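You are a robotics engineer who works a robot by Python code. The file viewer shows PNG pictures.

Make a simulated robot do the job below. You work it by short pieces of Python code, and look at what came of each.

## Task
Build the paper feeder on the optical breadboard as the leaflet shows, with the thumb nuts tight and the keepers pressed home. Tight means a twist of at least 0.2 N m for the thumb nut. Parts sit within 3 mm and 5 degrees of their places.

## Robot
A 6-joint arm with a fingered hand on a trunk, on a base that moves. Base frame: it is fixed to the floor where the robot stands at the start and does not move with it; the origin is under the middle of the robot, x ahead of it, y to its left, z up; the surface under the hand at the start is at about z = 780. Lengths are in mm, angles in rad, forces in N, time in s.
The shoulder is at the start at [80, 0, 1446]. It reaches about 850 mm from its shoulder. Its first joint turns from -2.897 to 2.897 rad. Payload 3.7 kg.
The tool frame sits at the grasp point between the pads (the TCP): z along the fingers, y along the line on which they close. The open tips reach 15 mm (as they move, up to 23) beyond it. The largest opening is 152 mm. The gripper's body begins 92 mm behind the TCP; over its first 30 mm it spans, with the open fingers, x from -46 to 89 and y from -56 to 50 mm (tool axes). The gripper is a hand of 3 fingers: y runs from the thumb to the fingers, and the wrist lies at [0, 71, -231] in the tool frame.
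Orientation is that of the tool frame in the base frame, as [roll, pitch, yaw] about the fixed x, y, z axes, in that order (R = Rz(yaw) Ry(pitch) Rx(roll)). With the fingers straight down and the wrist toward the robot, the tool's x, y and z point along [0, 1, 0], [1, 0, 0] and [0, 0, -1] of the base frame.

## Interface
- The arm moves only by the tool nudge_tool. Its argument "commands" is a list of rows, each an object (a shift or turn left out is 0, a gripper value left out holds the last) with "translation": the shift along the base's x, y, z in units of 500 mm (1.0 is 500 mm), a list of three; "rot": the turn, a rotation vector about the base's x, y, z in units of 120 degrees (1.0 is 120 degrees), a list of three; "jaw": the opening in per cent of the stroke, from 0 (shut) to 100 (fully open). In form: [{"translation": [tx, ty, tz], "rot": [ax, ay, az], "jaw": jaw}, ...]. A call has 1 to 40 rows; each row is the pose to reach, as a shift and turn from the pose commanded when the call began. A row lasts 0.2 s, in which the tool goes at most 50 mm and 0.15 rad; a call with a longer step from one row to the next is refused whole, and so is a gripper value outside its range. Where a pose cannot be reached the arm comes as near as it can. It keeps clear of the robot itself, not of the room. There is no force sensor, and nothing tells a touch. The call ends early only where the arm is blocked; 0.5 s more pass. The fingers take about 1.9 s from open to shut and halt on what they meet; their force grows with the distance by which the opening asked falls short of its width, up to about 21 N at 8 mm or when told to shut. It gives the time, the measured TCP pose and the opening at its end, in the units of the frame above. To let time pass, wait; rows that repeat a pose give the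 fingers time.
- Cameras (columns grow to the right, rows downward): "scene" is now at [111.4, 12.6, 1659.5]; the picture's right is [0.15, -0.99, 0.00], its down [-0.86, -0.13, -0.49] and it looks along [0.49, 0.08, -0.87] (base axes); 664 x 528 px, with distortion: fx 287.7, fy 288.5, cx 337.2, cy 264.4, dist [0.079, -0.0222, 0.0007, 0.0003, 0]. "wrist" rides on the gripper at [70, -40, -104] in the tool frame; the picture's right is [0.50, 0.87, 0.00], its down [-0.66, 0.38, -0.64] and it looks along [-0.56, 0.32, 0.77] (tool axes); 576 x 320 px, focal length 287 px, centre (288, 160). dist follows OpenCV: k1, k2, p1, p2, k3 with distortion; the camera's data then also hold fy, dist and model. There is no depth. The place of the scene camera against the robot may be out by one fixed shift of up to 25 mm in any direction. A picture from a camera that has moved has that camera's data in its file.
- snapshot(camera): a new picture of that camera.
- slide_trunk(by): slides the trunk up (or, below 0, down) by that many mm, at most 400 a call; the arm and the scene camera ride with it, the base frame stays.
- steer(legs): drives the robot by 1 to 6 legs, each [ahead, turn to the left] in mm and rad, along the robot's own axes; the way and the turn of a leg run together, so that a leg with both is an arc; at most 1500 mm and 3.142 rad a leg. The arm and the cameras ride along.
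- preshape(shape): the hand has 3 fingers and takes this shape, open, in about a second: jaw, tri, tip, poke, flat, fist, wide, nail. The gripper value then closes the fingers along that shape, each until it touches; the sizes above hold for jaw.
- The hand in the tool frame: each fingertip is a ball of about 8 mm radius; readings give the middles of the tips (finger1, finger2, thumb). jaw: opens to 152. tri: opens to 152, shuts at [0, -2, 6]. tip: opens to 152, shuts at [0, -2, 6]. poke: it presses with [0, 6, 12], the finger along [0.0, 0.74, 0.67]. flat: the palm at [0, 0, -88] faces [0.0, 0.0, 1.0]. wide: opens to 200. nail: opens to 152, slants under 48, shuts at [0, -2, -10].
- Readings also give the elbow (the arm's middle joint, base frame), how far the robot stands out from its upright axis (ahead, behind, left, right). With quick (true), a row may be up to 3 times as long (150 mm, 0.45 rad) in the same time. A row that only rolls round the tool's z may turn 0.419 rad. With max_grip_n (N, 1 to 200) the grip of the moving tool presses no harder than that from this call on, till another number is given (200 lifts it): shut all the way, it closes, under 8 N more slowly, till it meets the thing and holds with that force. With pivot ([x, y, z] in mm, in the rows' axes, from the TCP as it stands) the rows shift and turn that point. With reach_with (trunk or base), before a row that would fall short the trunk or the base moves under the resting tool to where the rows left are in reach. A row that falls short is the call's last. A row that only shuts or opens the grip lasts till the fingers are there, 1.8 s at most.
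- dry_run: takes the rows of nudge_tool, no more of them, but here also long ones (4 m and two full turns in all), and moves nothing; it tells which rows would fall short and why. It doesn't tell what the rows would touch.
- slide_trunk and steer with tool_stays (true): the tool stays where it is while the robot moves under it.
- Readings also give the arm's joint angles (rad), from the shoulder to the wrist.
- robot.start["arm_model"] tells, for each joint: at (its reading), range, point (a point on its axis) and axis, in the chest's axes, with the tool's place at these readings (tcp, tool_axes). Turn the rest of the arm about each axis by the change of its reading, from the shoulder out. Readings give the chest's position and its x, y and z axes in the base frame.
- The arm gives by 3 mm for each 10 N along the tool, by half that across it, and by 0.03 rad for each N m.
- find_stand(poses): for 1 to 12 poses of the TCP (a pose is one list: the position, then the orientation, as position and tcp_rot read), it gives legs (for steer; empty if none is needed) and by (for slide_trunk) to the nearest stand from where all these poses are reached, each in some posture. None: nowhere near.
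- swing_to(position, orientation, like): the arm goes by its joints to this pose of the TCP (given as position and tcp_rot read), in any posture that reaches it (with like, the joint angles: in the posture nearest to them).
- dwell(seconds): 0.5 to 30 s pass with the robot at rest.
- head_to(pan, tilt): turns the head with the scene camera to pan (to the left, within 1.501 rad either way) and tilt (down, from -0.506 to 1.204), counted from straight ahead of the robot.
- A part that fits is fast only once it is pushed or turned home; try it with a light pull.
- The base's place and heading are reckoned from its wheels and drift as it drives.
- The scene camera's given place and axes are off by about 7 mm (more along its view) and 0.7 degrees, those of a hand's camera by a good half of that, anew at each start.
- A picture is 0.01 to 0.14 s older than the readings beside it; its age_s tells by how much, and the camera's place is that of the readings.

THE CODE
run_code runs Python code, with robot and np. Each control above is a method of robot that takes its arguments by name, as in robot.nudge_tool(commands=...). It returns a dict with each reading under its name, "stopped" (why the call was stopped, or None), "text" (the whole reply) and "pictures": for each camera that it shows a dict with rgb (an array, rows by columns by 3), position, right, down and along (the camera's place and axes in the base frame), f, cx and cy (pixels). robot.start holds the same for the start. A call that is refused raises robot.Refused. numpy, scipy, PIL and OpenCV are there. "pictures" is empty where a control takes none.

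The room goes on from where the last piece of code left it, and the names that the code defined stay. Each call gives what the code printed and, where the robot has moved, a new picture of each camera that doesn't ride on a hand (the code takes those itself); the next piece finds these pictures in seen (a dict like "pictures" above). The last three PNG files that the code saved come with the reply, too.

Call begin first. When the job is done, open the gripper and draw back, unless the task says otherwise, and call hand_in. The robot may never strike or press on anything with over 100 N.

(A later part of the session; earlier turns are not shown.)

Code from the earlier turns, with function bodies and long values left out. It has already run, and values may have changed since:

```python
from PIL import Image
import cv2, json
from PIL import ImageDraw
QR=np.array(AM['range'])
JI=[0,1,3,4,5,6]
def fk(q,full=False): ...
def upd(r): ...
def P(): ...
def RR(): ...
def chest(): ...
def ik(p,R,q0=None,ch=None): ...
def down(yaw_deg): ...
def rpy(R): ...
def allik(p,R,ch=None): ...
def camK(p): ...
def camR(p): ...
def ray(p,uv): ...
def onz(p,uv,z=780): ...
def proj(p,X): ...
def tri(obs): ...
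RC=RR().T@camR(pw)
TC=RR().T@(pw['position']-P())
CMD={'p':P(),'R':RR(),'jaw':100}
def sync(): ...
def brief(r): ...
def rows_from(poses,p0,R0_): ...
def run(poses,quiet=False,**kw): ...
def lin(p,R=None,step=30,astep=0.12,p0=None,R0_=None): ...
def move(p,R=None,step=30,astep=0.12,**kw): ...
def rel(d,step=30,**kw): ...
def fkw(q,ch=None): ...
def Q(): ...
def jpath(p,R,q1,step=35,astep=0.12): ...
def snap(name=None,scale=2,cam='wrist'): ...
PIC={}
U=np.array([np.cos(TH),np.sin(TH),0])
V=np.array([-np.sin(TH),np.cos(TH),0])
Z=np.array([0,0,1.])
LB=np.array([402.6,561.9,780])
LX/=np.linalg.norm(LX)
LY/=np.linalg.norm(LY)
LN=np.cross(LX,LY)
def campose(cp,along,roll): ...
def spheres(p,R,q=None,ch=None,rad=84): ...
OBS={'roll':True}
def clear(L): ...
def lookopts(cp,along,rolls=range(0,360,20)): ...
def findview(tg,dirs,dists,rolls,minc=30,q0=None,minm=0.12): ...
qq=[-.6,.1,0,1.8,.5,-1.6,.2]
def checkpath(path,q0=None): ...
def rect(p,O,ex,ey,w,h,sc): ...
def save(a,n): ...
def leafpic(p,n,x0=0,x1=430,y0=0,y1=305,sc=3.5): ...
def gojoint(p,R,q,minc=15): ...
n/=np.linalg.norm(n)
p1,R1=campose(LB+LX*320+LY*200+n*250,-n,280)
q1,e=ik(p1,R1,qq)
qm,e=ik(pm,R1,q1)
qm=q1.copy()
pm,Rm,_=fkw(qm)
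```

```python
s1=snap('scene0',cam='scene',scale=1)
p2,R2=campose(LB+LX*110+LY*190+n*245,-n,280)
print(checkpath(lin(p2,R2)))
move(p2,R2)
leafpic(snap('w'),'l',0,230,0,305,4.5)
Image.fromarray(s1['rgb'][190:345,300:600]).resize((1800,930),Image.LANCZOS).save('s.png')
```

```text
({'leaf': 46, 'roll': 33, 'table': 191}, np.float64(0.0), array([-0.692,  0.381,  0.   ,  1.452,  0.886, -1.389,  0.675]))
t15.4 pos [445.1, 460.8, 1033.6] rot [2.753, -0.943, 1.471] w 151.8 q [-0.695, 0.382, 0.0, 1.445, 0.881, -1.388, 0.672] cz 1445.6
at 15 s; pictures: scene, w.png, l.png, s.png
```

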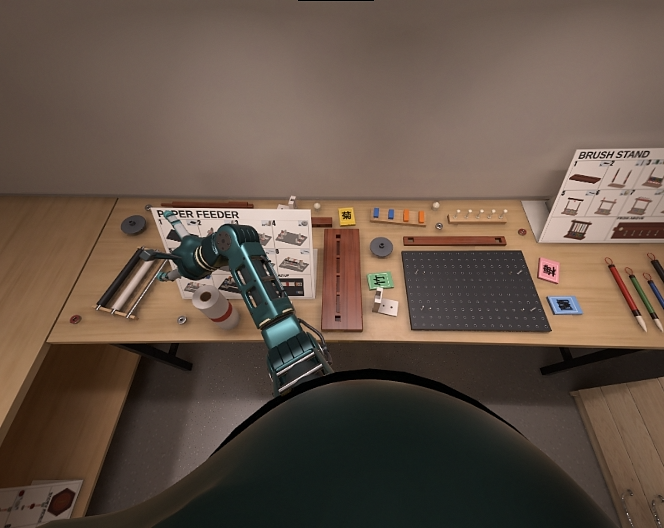

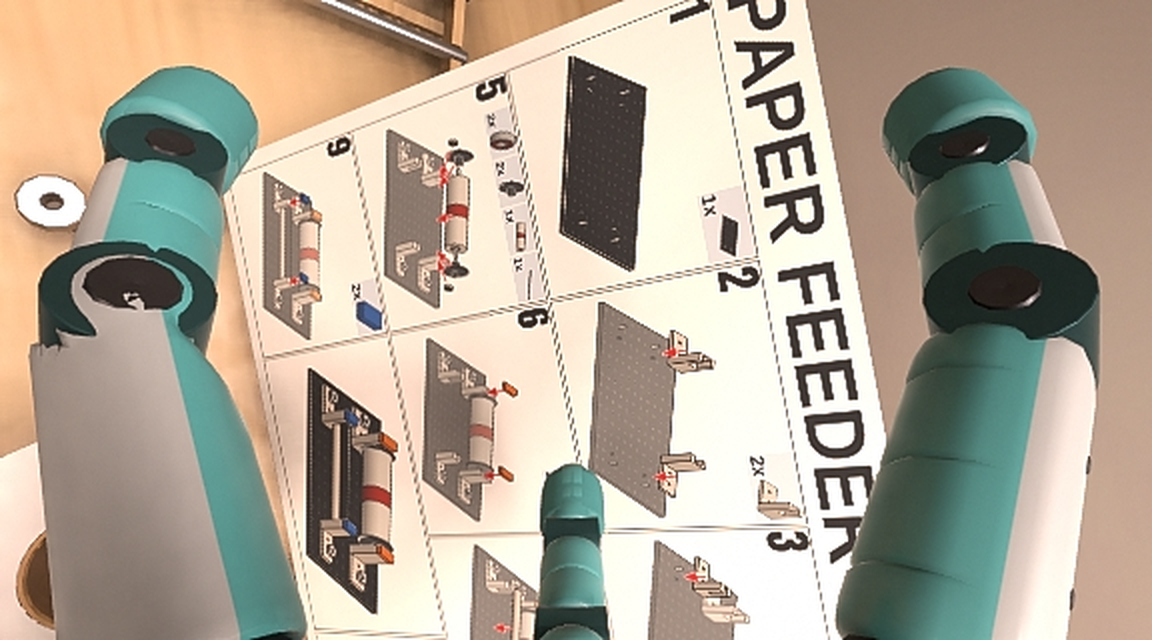

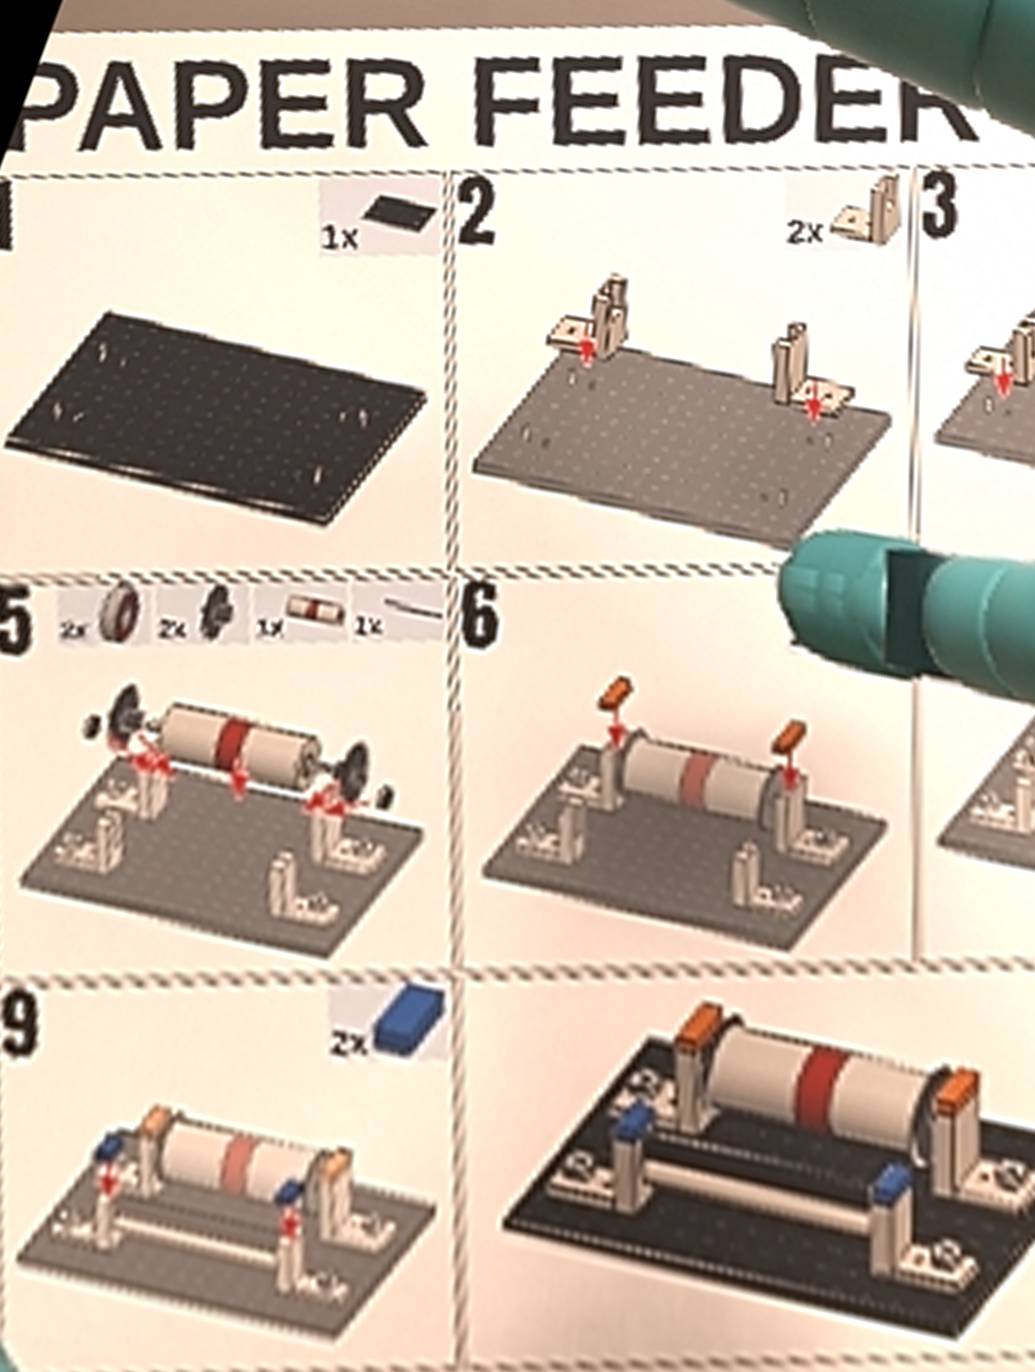

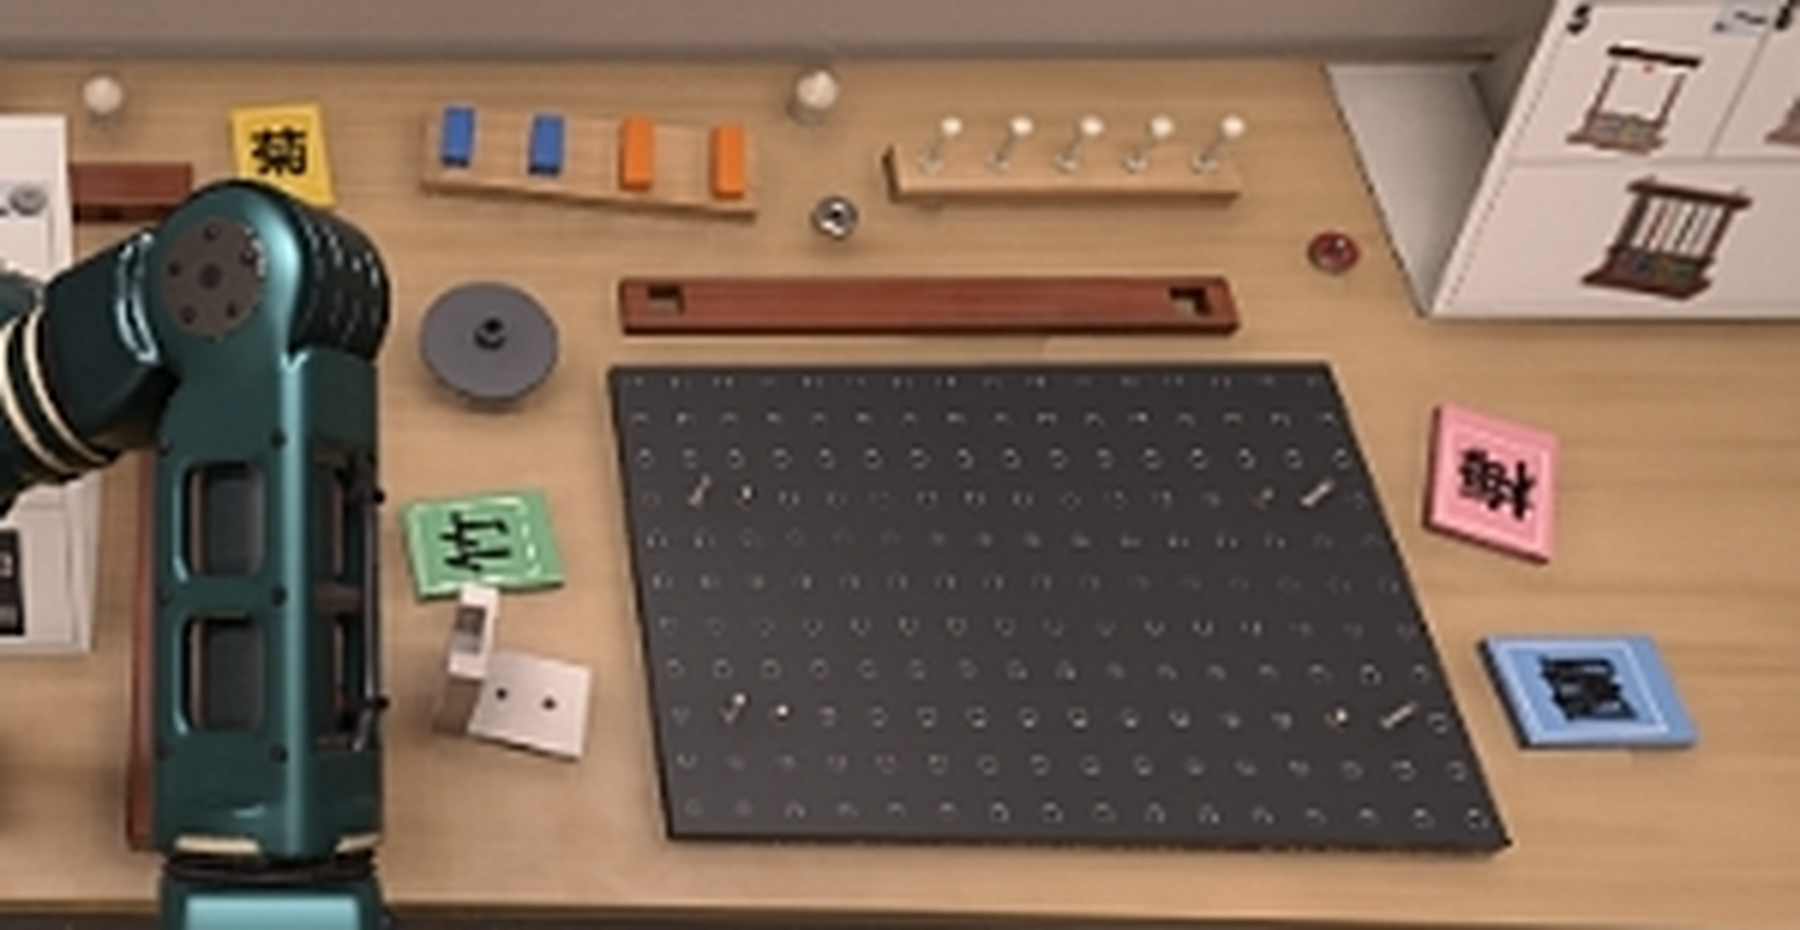

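```python
from scipy.optimize import minimize
def camof(p,R):
    Rc=R@RC
    return {'position':p+R@TC,'right':Rc[:,0],'down':Rc[:,1],'along':Rc[:,2],'f':286.7,'cx':288.,'cy':160.}
def clearf(L):
    m=1e9
    for c,rd in L:
        d=c-LB;x=np.clip(d@LX,0,430);y=np.clip(d@LY,0,302)
        m=min(m,np.linalg.norm(d-x*LX-y*LY)-rd,c[2]-800-rd)
        if OBS['roll']: m=min(m,np.hypot(max(0,np.hypot(c[0]-352,c[1]-402)-36),max(0,c[2]-975))-rd)
    return m
def bestview(corners,minc=18,n=4,seed=0):
    rg=np.random.default_rng(seed);res=[]
    def cost(x):
        q=np.zeros(7);q[JI]=x;p,R,_=fkw(q);c=camof(p,R)
        dep=(corners-c['position'])@c['along']
        if dep.min()<20: return 1e4-dep.min()
        uv=proj(c,corners)
        pen=np.maximum(0,140-uv[:,0]).sum()+np.maximum(0,uv[:,0]-430).sum()+np.maximum(0,5-uv[:,1]).sum()+np.maximum(0,uv[:,1]-225).sum()
        ar=abs(cv2.contourArea(uv.astype('f4')))
        cl=clearf(spheres(p,R,q))
        return -np.sqrt(ar)+pen*2+10*max(0,minc-cl)
    for k in range(n):
        x0=Q()[JI]+rg.normal(0,.12,6)*(k>0)
        s=minimize(cost,np.clip(x0,QR[JI,0]+.15,QR[JI,1]-.15),bounds=list(zip(QR[JI,0]+.12,QR[JI,1]-.12)),method='Nelder-Mead',options={'maxfev':900,'initial_simplex':np.vstack([x0,x0+.1*np.eye(6)])})
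        res.append((s.fun,s.x))
    res.sort(key=lambda a:a[0]);q=np.zeros(7);q[JI]=res[0][1];print([round(a[0]) for a in res]);return q
cs=np.array([LB+LX*x+LY*y for x,y in[(12,115),(100,115),(100,175),(12,175)]])
print(np.sqrt(cv2.contourArea(proj(PIC['w'],cs).astype('f4'))))
q=bestview(cs);p,R,_=fkw(q);print(q,p,clear(spheres(p,R,q)),checkpath(jpath(p,R,q)))
```

```text
73.7889937378828
[-111, -110, -105, -104]
[-0.995  0.449  0.     1.247  0.198 -1.05   1.045] [455.459 493.178 989.842] {'leaf': 35, 'roll': 23, 'table': 145} ({'leaf': 30, 'roll': 23, 'table': 145}, np.float64(0.0), array([-0.995,  0.449,  0.   ,  1.247,  0.198, -1.05 ,  1.045]))
at 15 s; pictures: none, as the robot has not moved
```

```python
X,e=tri([(s1,(205.5,296.5)),(PIC['w'],(30,292))]);print(X,e)
if X[2]<978:
    gojoint(p,R,q)
    w=snap('w');leafpic(w,'l',0,115,100,195,12)
```

```text
[354.058 399.735 954.695] [array([-1. ,  0.9]), array([7.8, 1.9])]
t16.8 pos [456.2, 492.2, 988.2] rot [2.277, -0.655, 1.535] w 151.8 q [-0.995, 0.452, 0.0, 1.234, 0.195, -1.04, 1.045] cz 1445.9
at 17 s; pictures: scene, w.png, l.png
```

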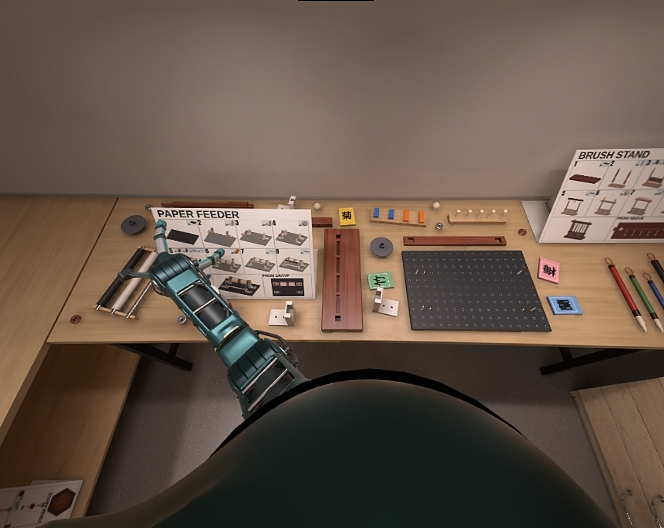

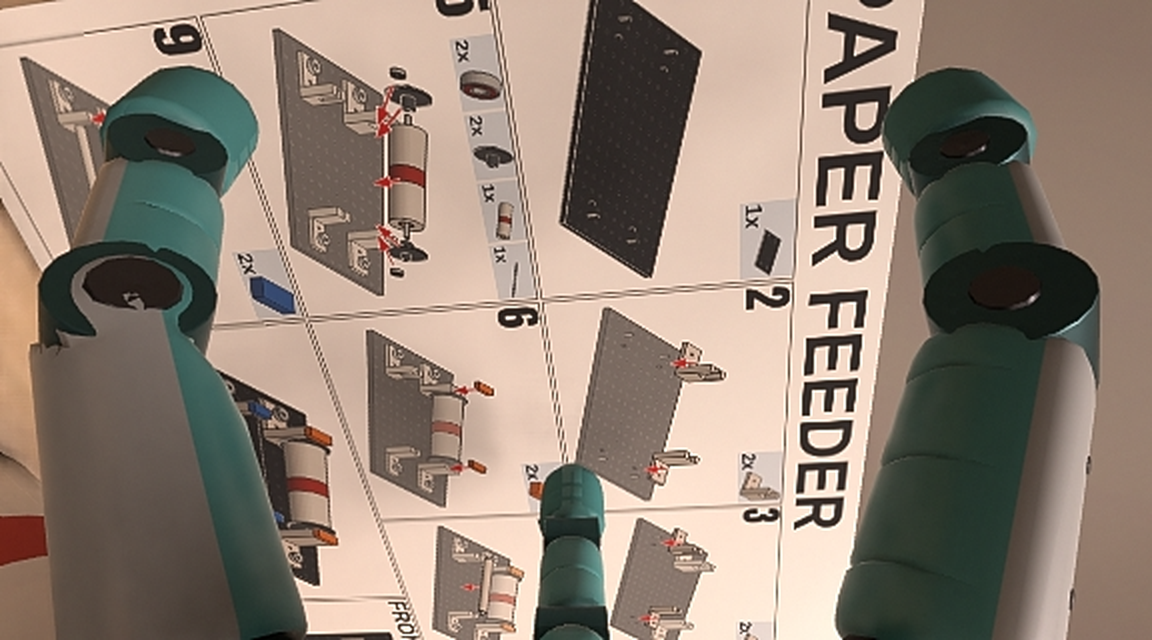

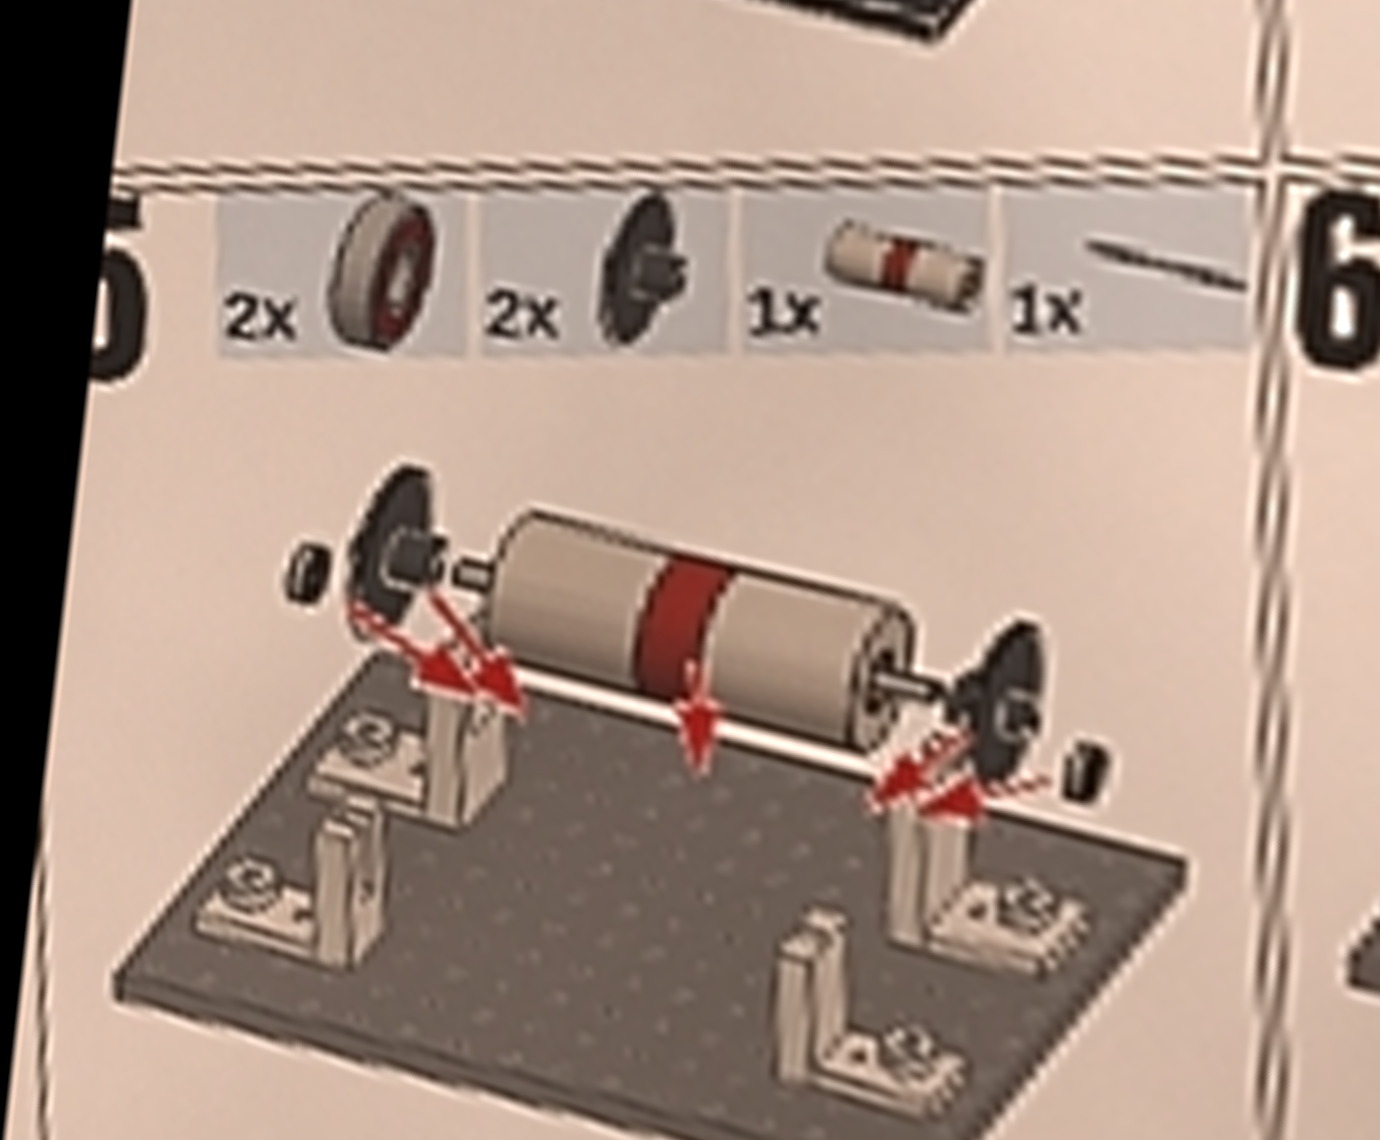

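```python
def goview(cp,along,rolls=range(0,360,15),minc=25,go=True):
    o=[]
    for roll in rolls:
        p,R=campose(cp,along,roll);q,e=ik(p,R)
        if e>1: continue
        m=np.min(np.minimum(q-QR[:,0],QR[:,1]-q)[JI])
        if m<.08 or clearf(spheres(p,R,q))<minc: continue
        o.append((np.abs(q-Q()).max(),roll,p,R,q))
    o.sort(key=lambda a:a[0])
    for _,roll,p,R,q in o[:5]:
        path=jpath(p,R,q);c,e,_=checkpath(path)
        if min(c.values())>=15 and e<3:
            print('roll',roll,c)
            if go: return run(path)
            return True
    print('no view',len(o))
def toppic(p,n,c,w,h,sc,z=780):
    # picture of plane z: up = table depth U, right = -V
    c=np.array([c[0],c[1],z],float)
    a=rect(p,c+V*w/2+U*h/2,-V,-U,w,h,sc)
    if n: save(a,n)
    return a
gojoint(p2,R2,ik(p2,R2)[0])
rel([0,0,110])
if goview([420,650,1230],[0.1,0.25,-1]): snap('a1')
if goview([690,600,1290],[0.05,0.05,-1]): snap('a2')
if goview([740,350,1290],[0.05,0.0,-1]): snap('a3')
```

```text
t18.1 pos [445.9, 461.6, 1034.4] rot [2.759, -0.943, 1.469] w 151.8 q [-0.691, 0.386, 0.0, 1.44, 0.887, -1.391, 0.668] cz 1444.5  
t19.4 pos [445.9, 462.3, 1143.7] rot [2.759, -0.943, 1.466] w 151.8 q [-0.695, 0.489, 0.0, 1.71, 0.864, -1.628, 0.956] cz 1444.5  
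roll 15 {'leaf': 101, 'roll': 138, 'table': 244}
t21.7 pos [434.8, 684.0, 1104.4] rot [-2.462, -0.735, 0.11] w 151.8 q [-1.028, 0.984, 0.0, 0.405, 1.6, -0.517, 0.712] cz 1446.1  
no view 0
roll 330 {'leaf': 21, 'roll': 182, 'table': 252}
t24.9 pos [751.8, 350.6, 1159.7] rot [-2.737, -0.639, -0.122] w 151.8 q [-0.368, 1.087, 0.0, 0.578, 1.002, -0.901, 1.33] cz 1446.1
at 25 s; pictures: scene, a1.png, a3.png
```

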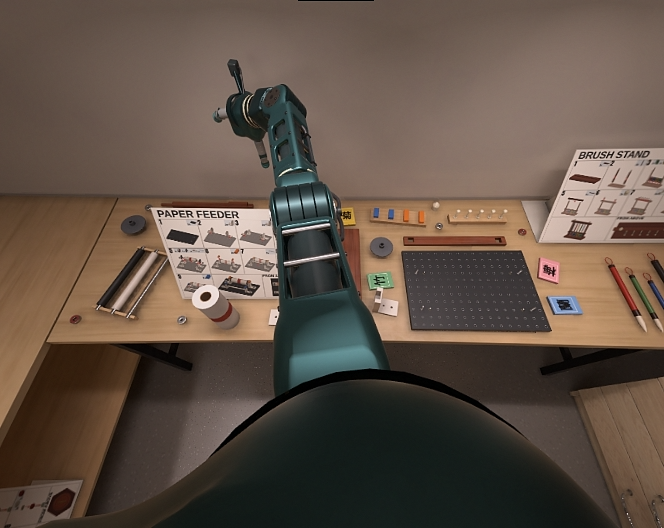

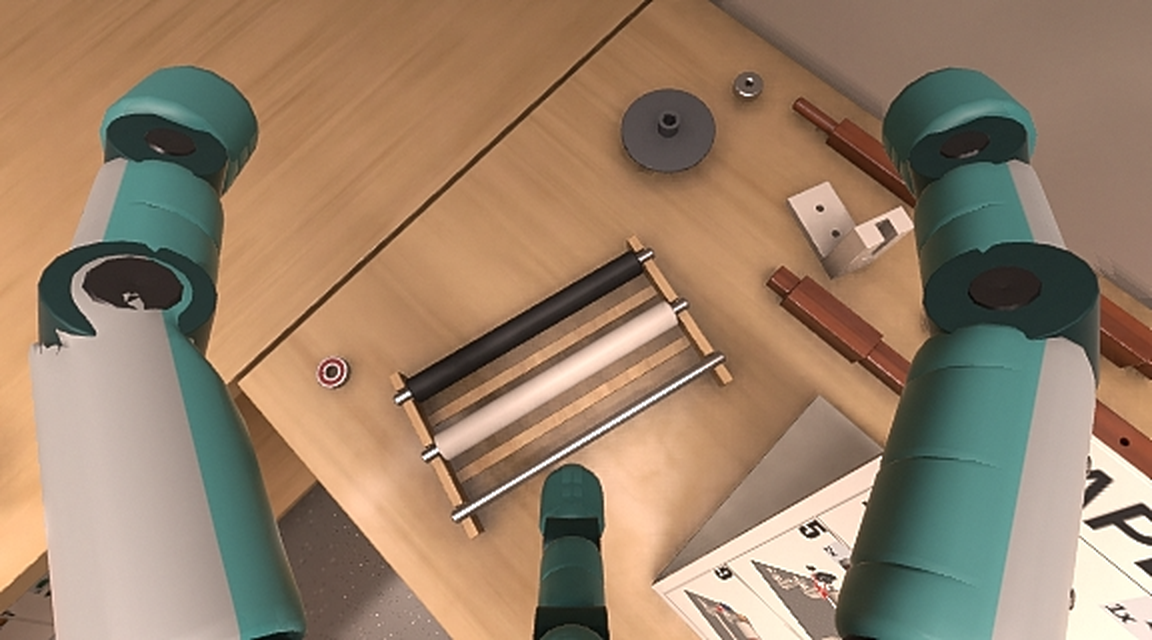

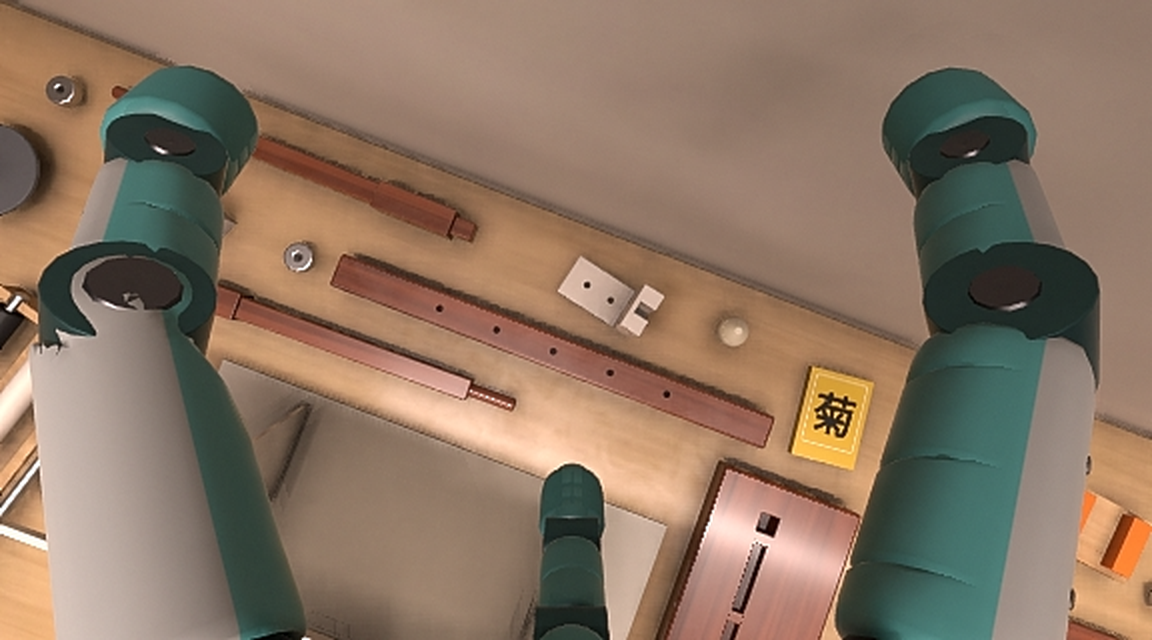

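```python
def uv_(X): X=np.array(X,float);return np.array([X[:2]@U[:2],X[:2]@V[:2]])
def xy(u,v,z=780): return U*u+V*v+Z*z
WALL=910
_clear0=clear;_clearf0=clearf
def clear(L):
    o=_clear0(L);o['wall']=round(min(WALL-c@U-rd for c,rd in L));return o
def clearf(L): return min(_clearf0(L),min(WALL-c@U-rd for c,rd in L))
print(clear(spheres(P(),RR(),Q())))
def gridpic(p,n,u0,u1,v0,v1,sc,z=780,g=50):
    a=rect(p,xy(u1,v1,z),-V,-U,v1-v0,u1-u0,sc);im=Image.fromarray(a);d=ImageDraw.Draw(im)
    for u in np.arange(np.ceil(u0/g)*g,u1,g):
        y=(u1-u)*sc;d.line([(0,y),(12,y)],fill=(0,255,255));d.text((14,y-5),'%d'%u,fill=(0,255,255))
        for v in np.arange(np.ceil(v0/g)*g,v1,g):
            x=(v1-v)*sc;d.line([(x-3,y),(x+3,y)],fill=(0,255,255));d.line([(x,y-3),(x,y+3)],fill=(0,255,255))
    for v in np.arange(np.ceil(v0/g)*g,v1,g):
        x=(v1-v)*sc;d.text((x-8,2),'%d'%v,fill=(0,255,255))
    if n: im.save(n+'.png')
    return im
gridpic(PIC['a1'],'m1',320,940,400,900,2)
gridpic(PIC['a3'],'m2',560,940,-100,800,2)
gridpic(s1,'m3',320,940,-800,200,1.8)
```

```text
{'leaf': 108, 'roll': 329, 'table': 308, 'wall': 45}
at 25 s; pictures: m1.png, m2.png, m3.png
```

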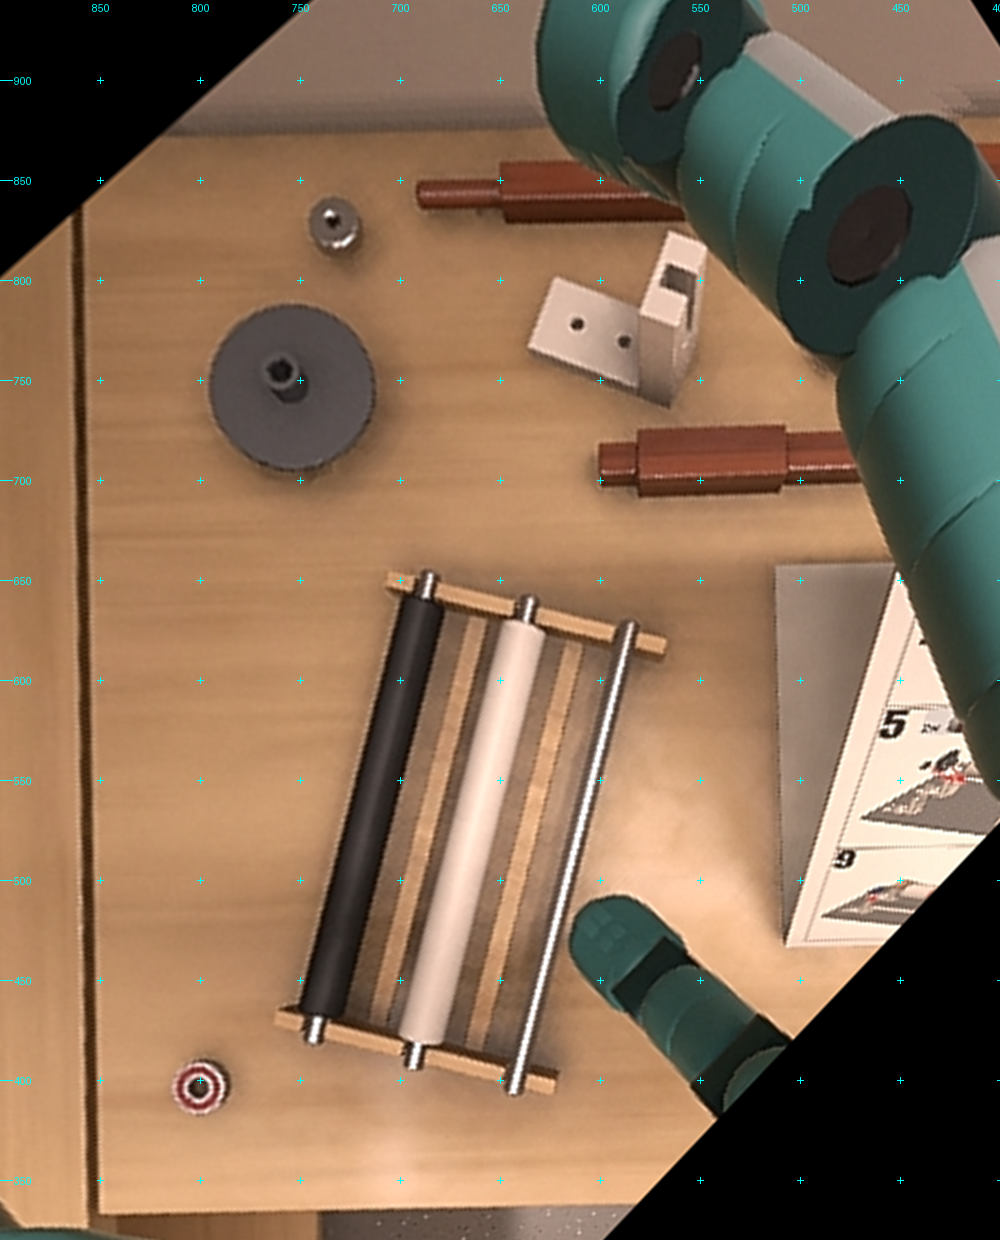

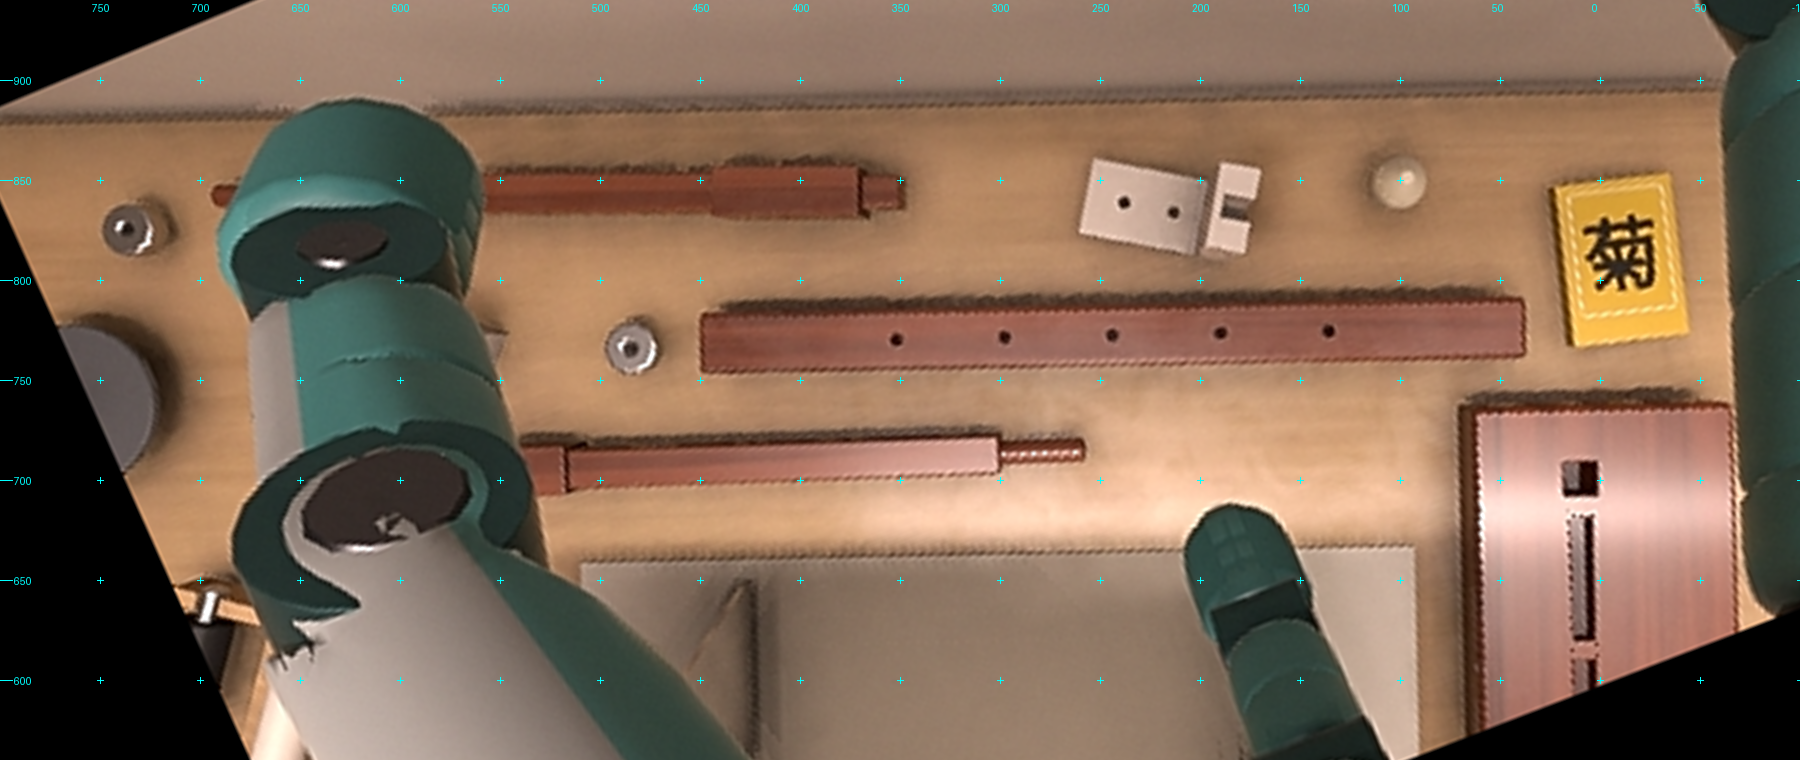

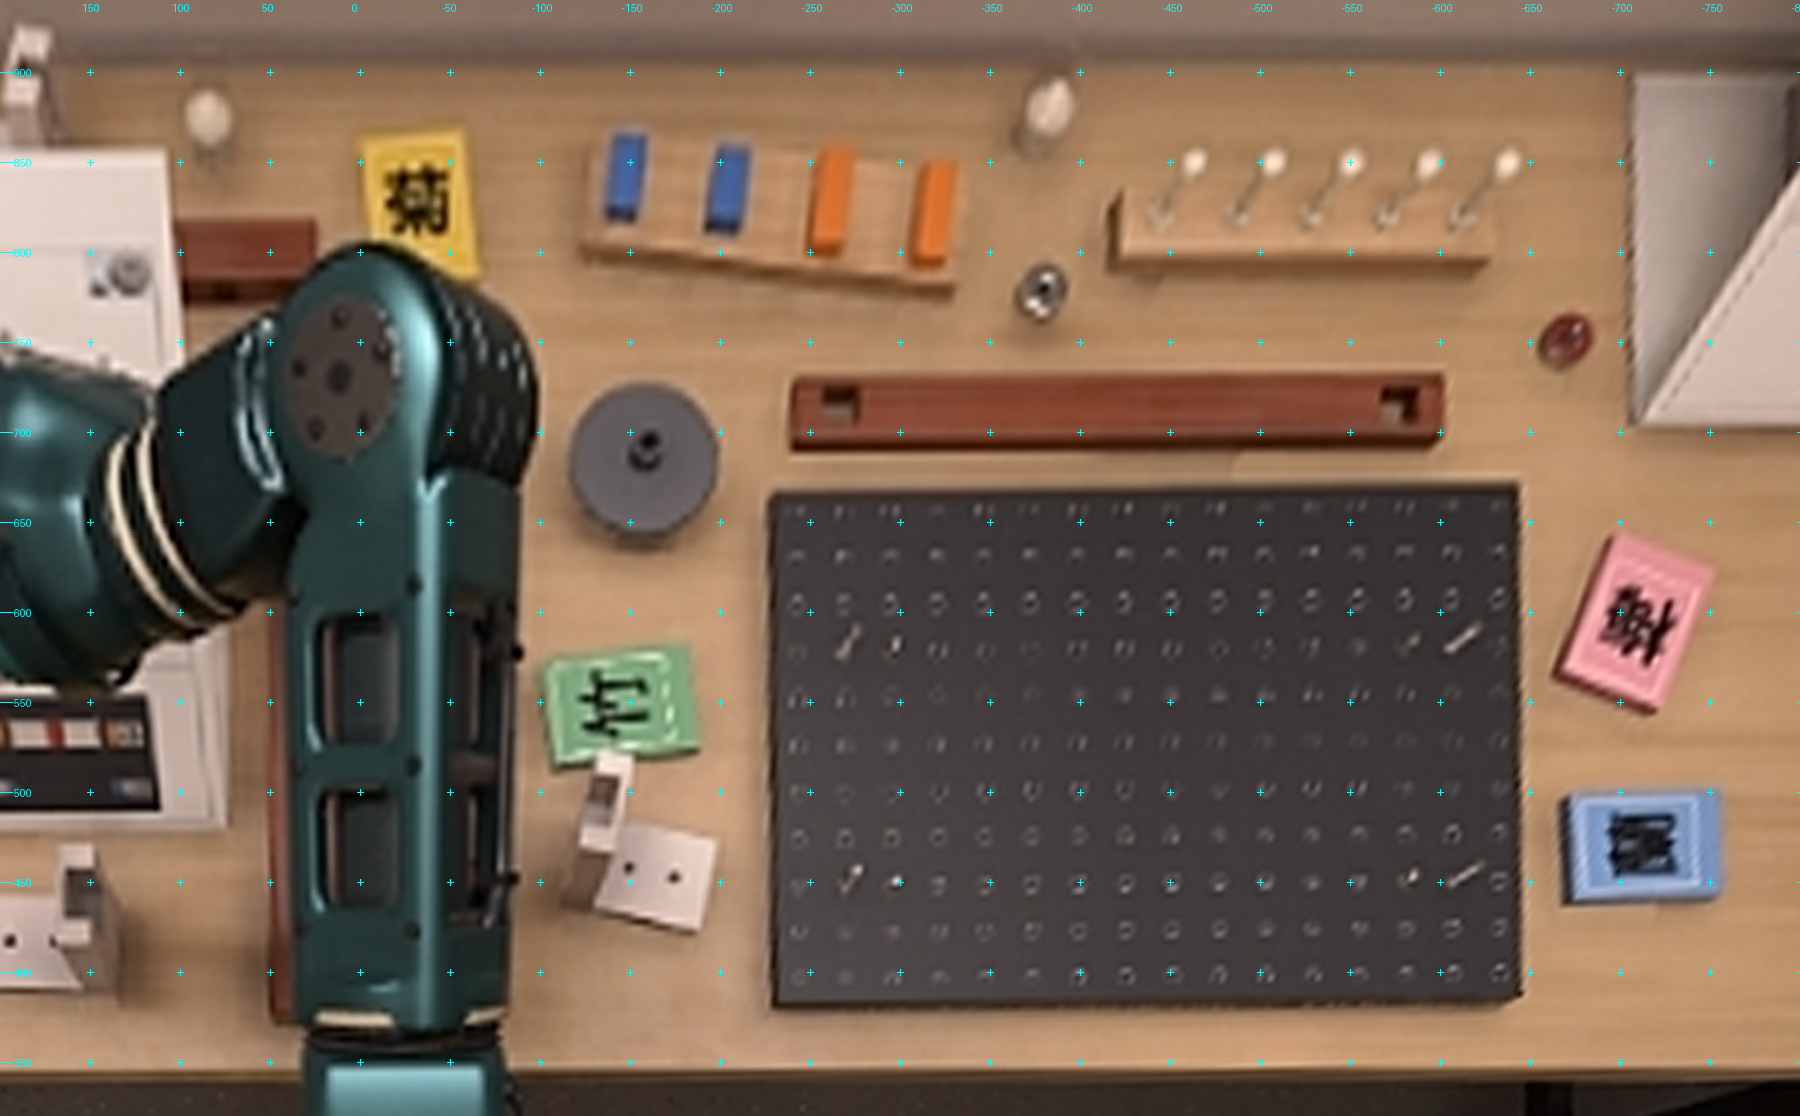

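```python
TH=np.radians(9.25)
U=np.array([np.cos(TH),np.sin(TH),0]);V=np.array([-np.sin(TH),np.cos(TH),0]);WALL=893
print(checkpath(lin(P()+[-150,-300,0])))
move(CMD['p']+[-150,-300,0])
pt=np.array([520,-80,1000.]);Rt=down(-125);q,e=ik(pt,Rt,[0,.4,0,1.5,.6,-1.5,2]);print(q,e)
gojoint(pt,Rt,q);snap('b1')
if goview([600,-100,1050],[-1,0.1,-0.35]): snap('b2')
```

```text
({'leaf': 50, 'roll': 322, 'table': 307, 'wall': 43}, np.float64(0.0), array([ 0.229,  0.468,  0.   ,  1.837,  1.174, -1.68 ,  1.625]))
t27.8 pos [600.7, 50.9, 1160.4] rot [-2.734, -0.639, -0.126] w 151.8 q [0.227, 0.469, 0.0, 1.841, 1.175, -1.686, 1.628] cz 1445.0  
[ 0.33   0.419  0.     1.605  0.678 -1.747  2.071] 1.6977417109627191e-12
t29.8 pos [519.4, -80.4, 998.5] rot [3.14, 0.0, -0.611] w 151.8 q [0.333, 0.422, 0.0, 1.595, 0.677, -1.745, 2.065] cz 1445.0  
roll 210 {'leaf': 159, 'roll': 383, 'table': 156, 'wall': 278}
t31.6 pos [480.7, -90.6, 1001.6] rot [2.47, 0.121, -0.982] w 151.8 q [0.131, 0.635, 0.0, 1.192, 0.113, -1.887, 2.454] cz 1445.0
at 32 s; pictures: scene, b1.png, b2.png
```

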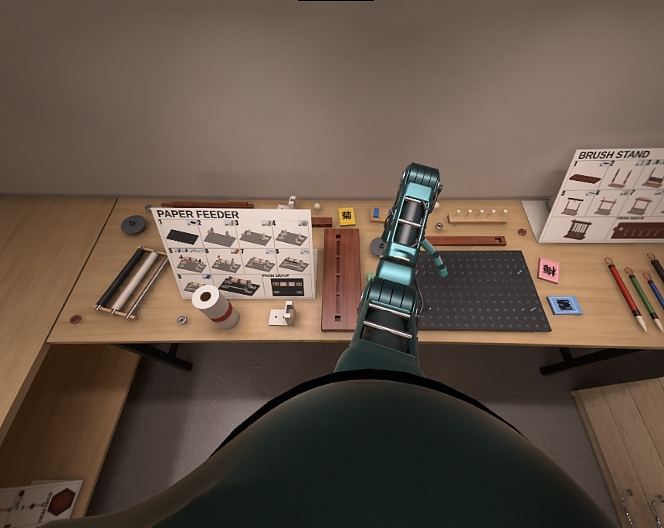

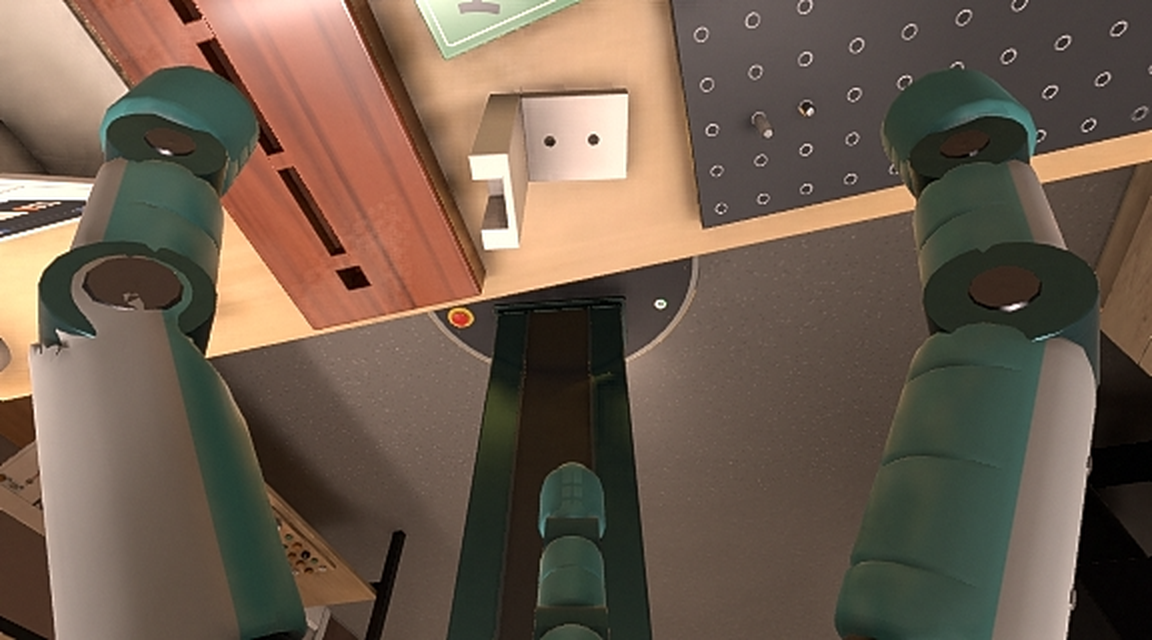

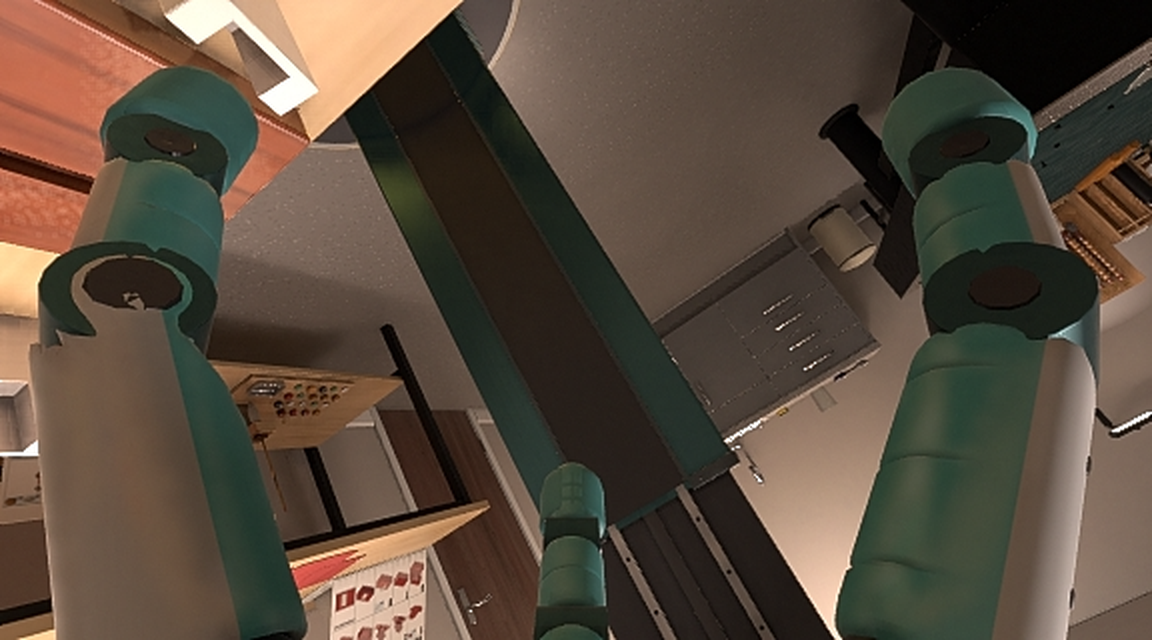

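```python
b1,b2=PIC['b1'],PIC['b2']
print('estop',tri([(b1,(230,159)),(pw_:=PIC['b1'],(230,159))]) if 0 else '')
for z in(200,250,300,350):
    print(z,[onz(b1,np.array(uv)/2,z)[:2] for uv in[(497,305),(623,297),(698,262),(430,316),(460,318),(492,360),(628,360)]])
# column edges as planes through the two cameras
def plane(p,a,b): n=np.cross(ray(p,np.array(a)/2),ray(p,np.array(b)/2));n/=np.linalg.norm(n);return n,n@p['position']
for A,B in[(((497,320),(448,638)),((348,115),(540,495))),(((622,310),(650,638)),((458,15),(735,460)))]:
    n1,d1=plane(b1,*A);n2,d2=plane(b2,*B)
    print(np.linalg.solve(np.array([n1,n2,Z]),[d1,d2,700]))
for n,uv,z in[('lfoot',(192,367),20),('lleg',(117,347),700),('rfoot',(541,371),20),('rleg',(640,350),700),('cab',(572,391),780),('cab',(572,391),600),('cab',(572,391),400),('cab2',(640,528),600),('desk',(47,342),780),('desk2',(0,420),780),('shelf',(138,356),200),('shelf',(88,520),200)]:
    print(n,z,uv_(onz(s1,uv,z)))
r=upd(robot.head_to(pan=0.154,tilt=1.2));Image.fromarray(snap(cam='scene')['rgb']).resize((1328,1056),Image.LANCZOS).save('s.png')
```

```text
estop 
200 [array([-108.067,  136.017]), array([-110.155, -118.302]), array([ -38.381, -263.457]), array([-124.463,  278.127]), array([-135.204,  217.961]), array([-259.939,  174.302]), array([-286.44 , -123.014])]
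250 [array([-68.902, 123.713]), array([ -70.874, -116.544]), array([  -3.069, -253.671]), array([-84.391, 257.964]), array([-94.538, 201.125]), array([-212.375,  159.88 ]), array([-237.411, -120.994])]
300 [array([-29.736, 111.408]), array([ -31.593, -114.785]), array([  32.243, -243.886]), array([-44.318, 237.801]), array([-53.872, 184.289]), array([-164.812,  145.458]), array([-188.382, -118.975])]
350 [array([ 9.429, 99.103]), array([   7.688, -113.026]), array([  67.555, -234.101]), array([ -4.246, 217.638]), array([-13.206, 167.453]), array([-117.248,  131.037]), array([-139.353, -116.956])]
[-1174.727   449.385   700.   ]
[-123.221 -110.638  700.   ]
lfoot 20 [416.282 767.04 ]
lleg 700 [357.488 694.589]
rfoot 20 [  389.143 -1075.788]
rleg 700 [ 340.565 -951.999]
cab 780 [ 211.007 -641.737]
cab 600 [ 231.315 -771.963]
cab 400 [ 253.88  -916.658]
cab2 600 [-100.048 -810.335]
desk 780 [356.729 836.681]
desk2 780 [159.582 857.327]
shelf 200 [440.311 947.072]
shelf 200 [-145.004  923.837]
at 33 s; pictures: scene, s.png
```

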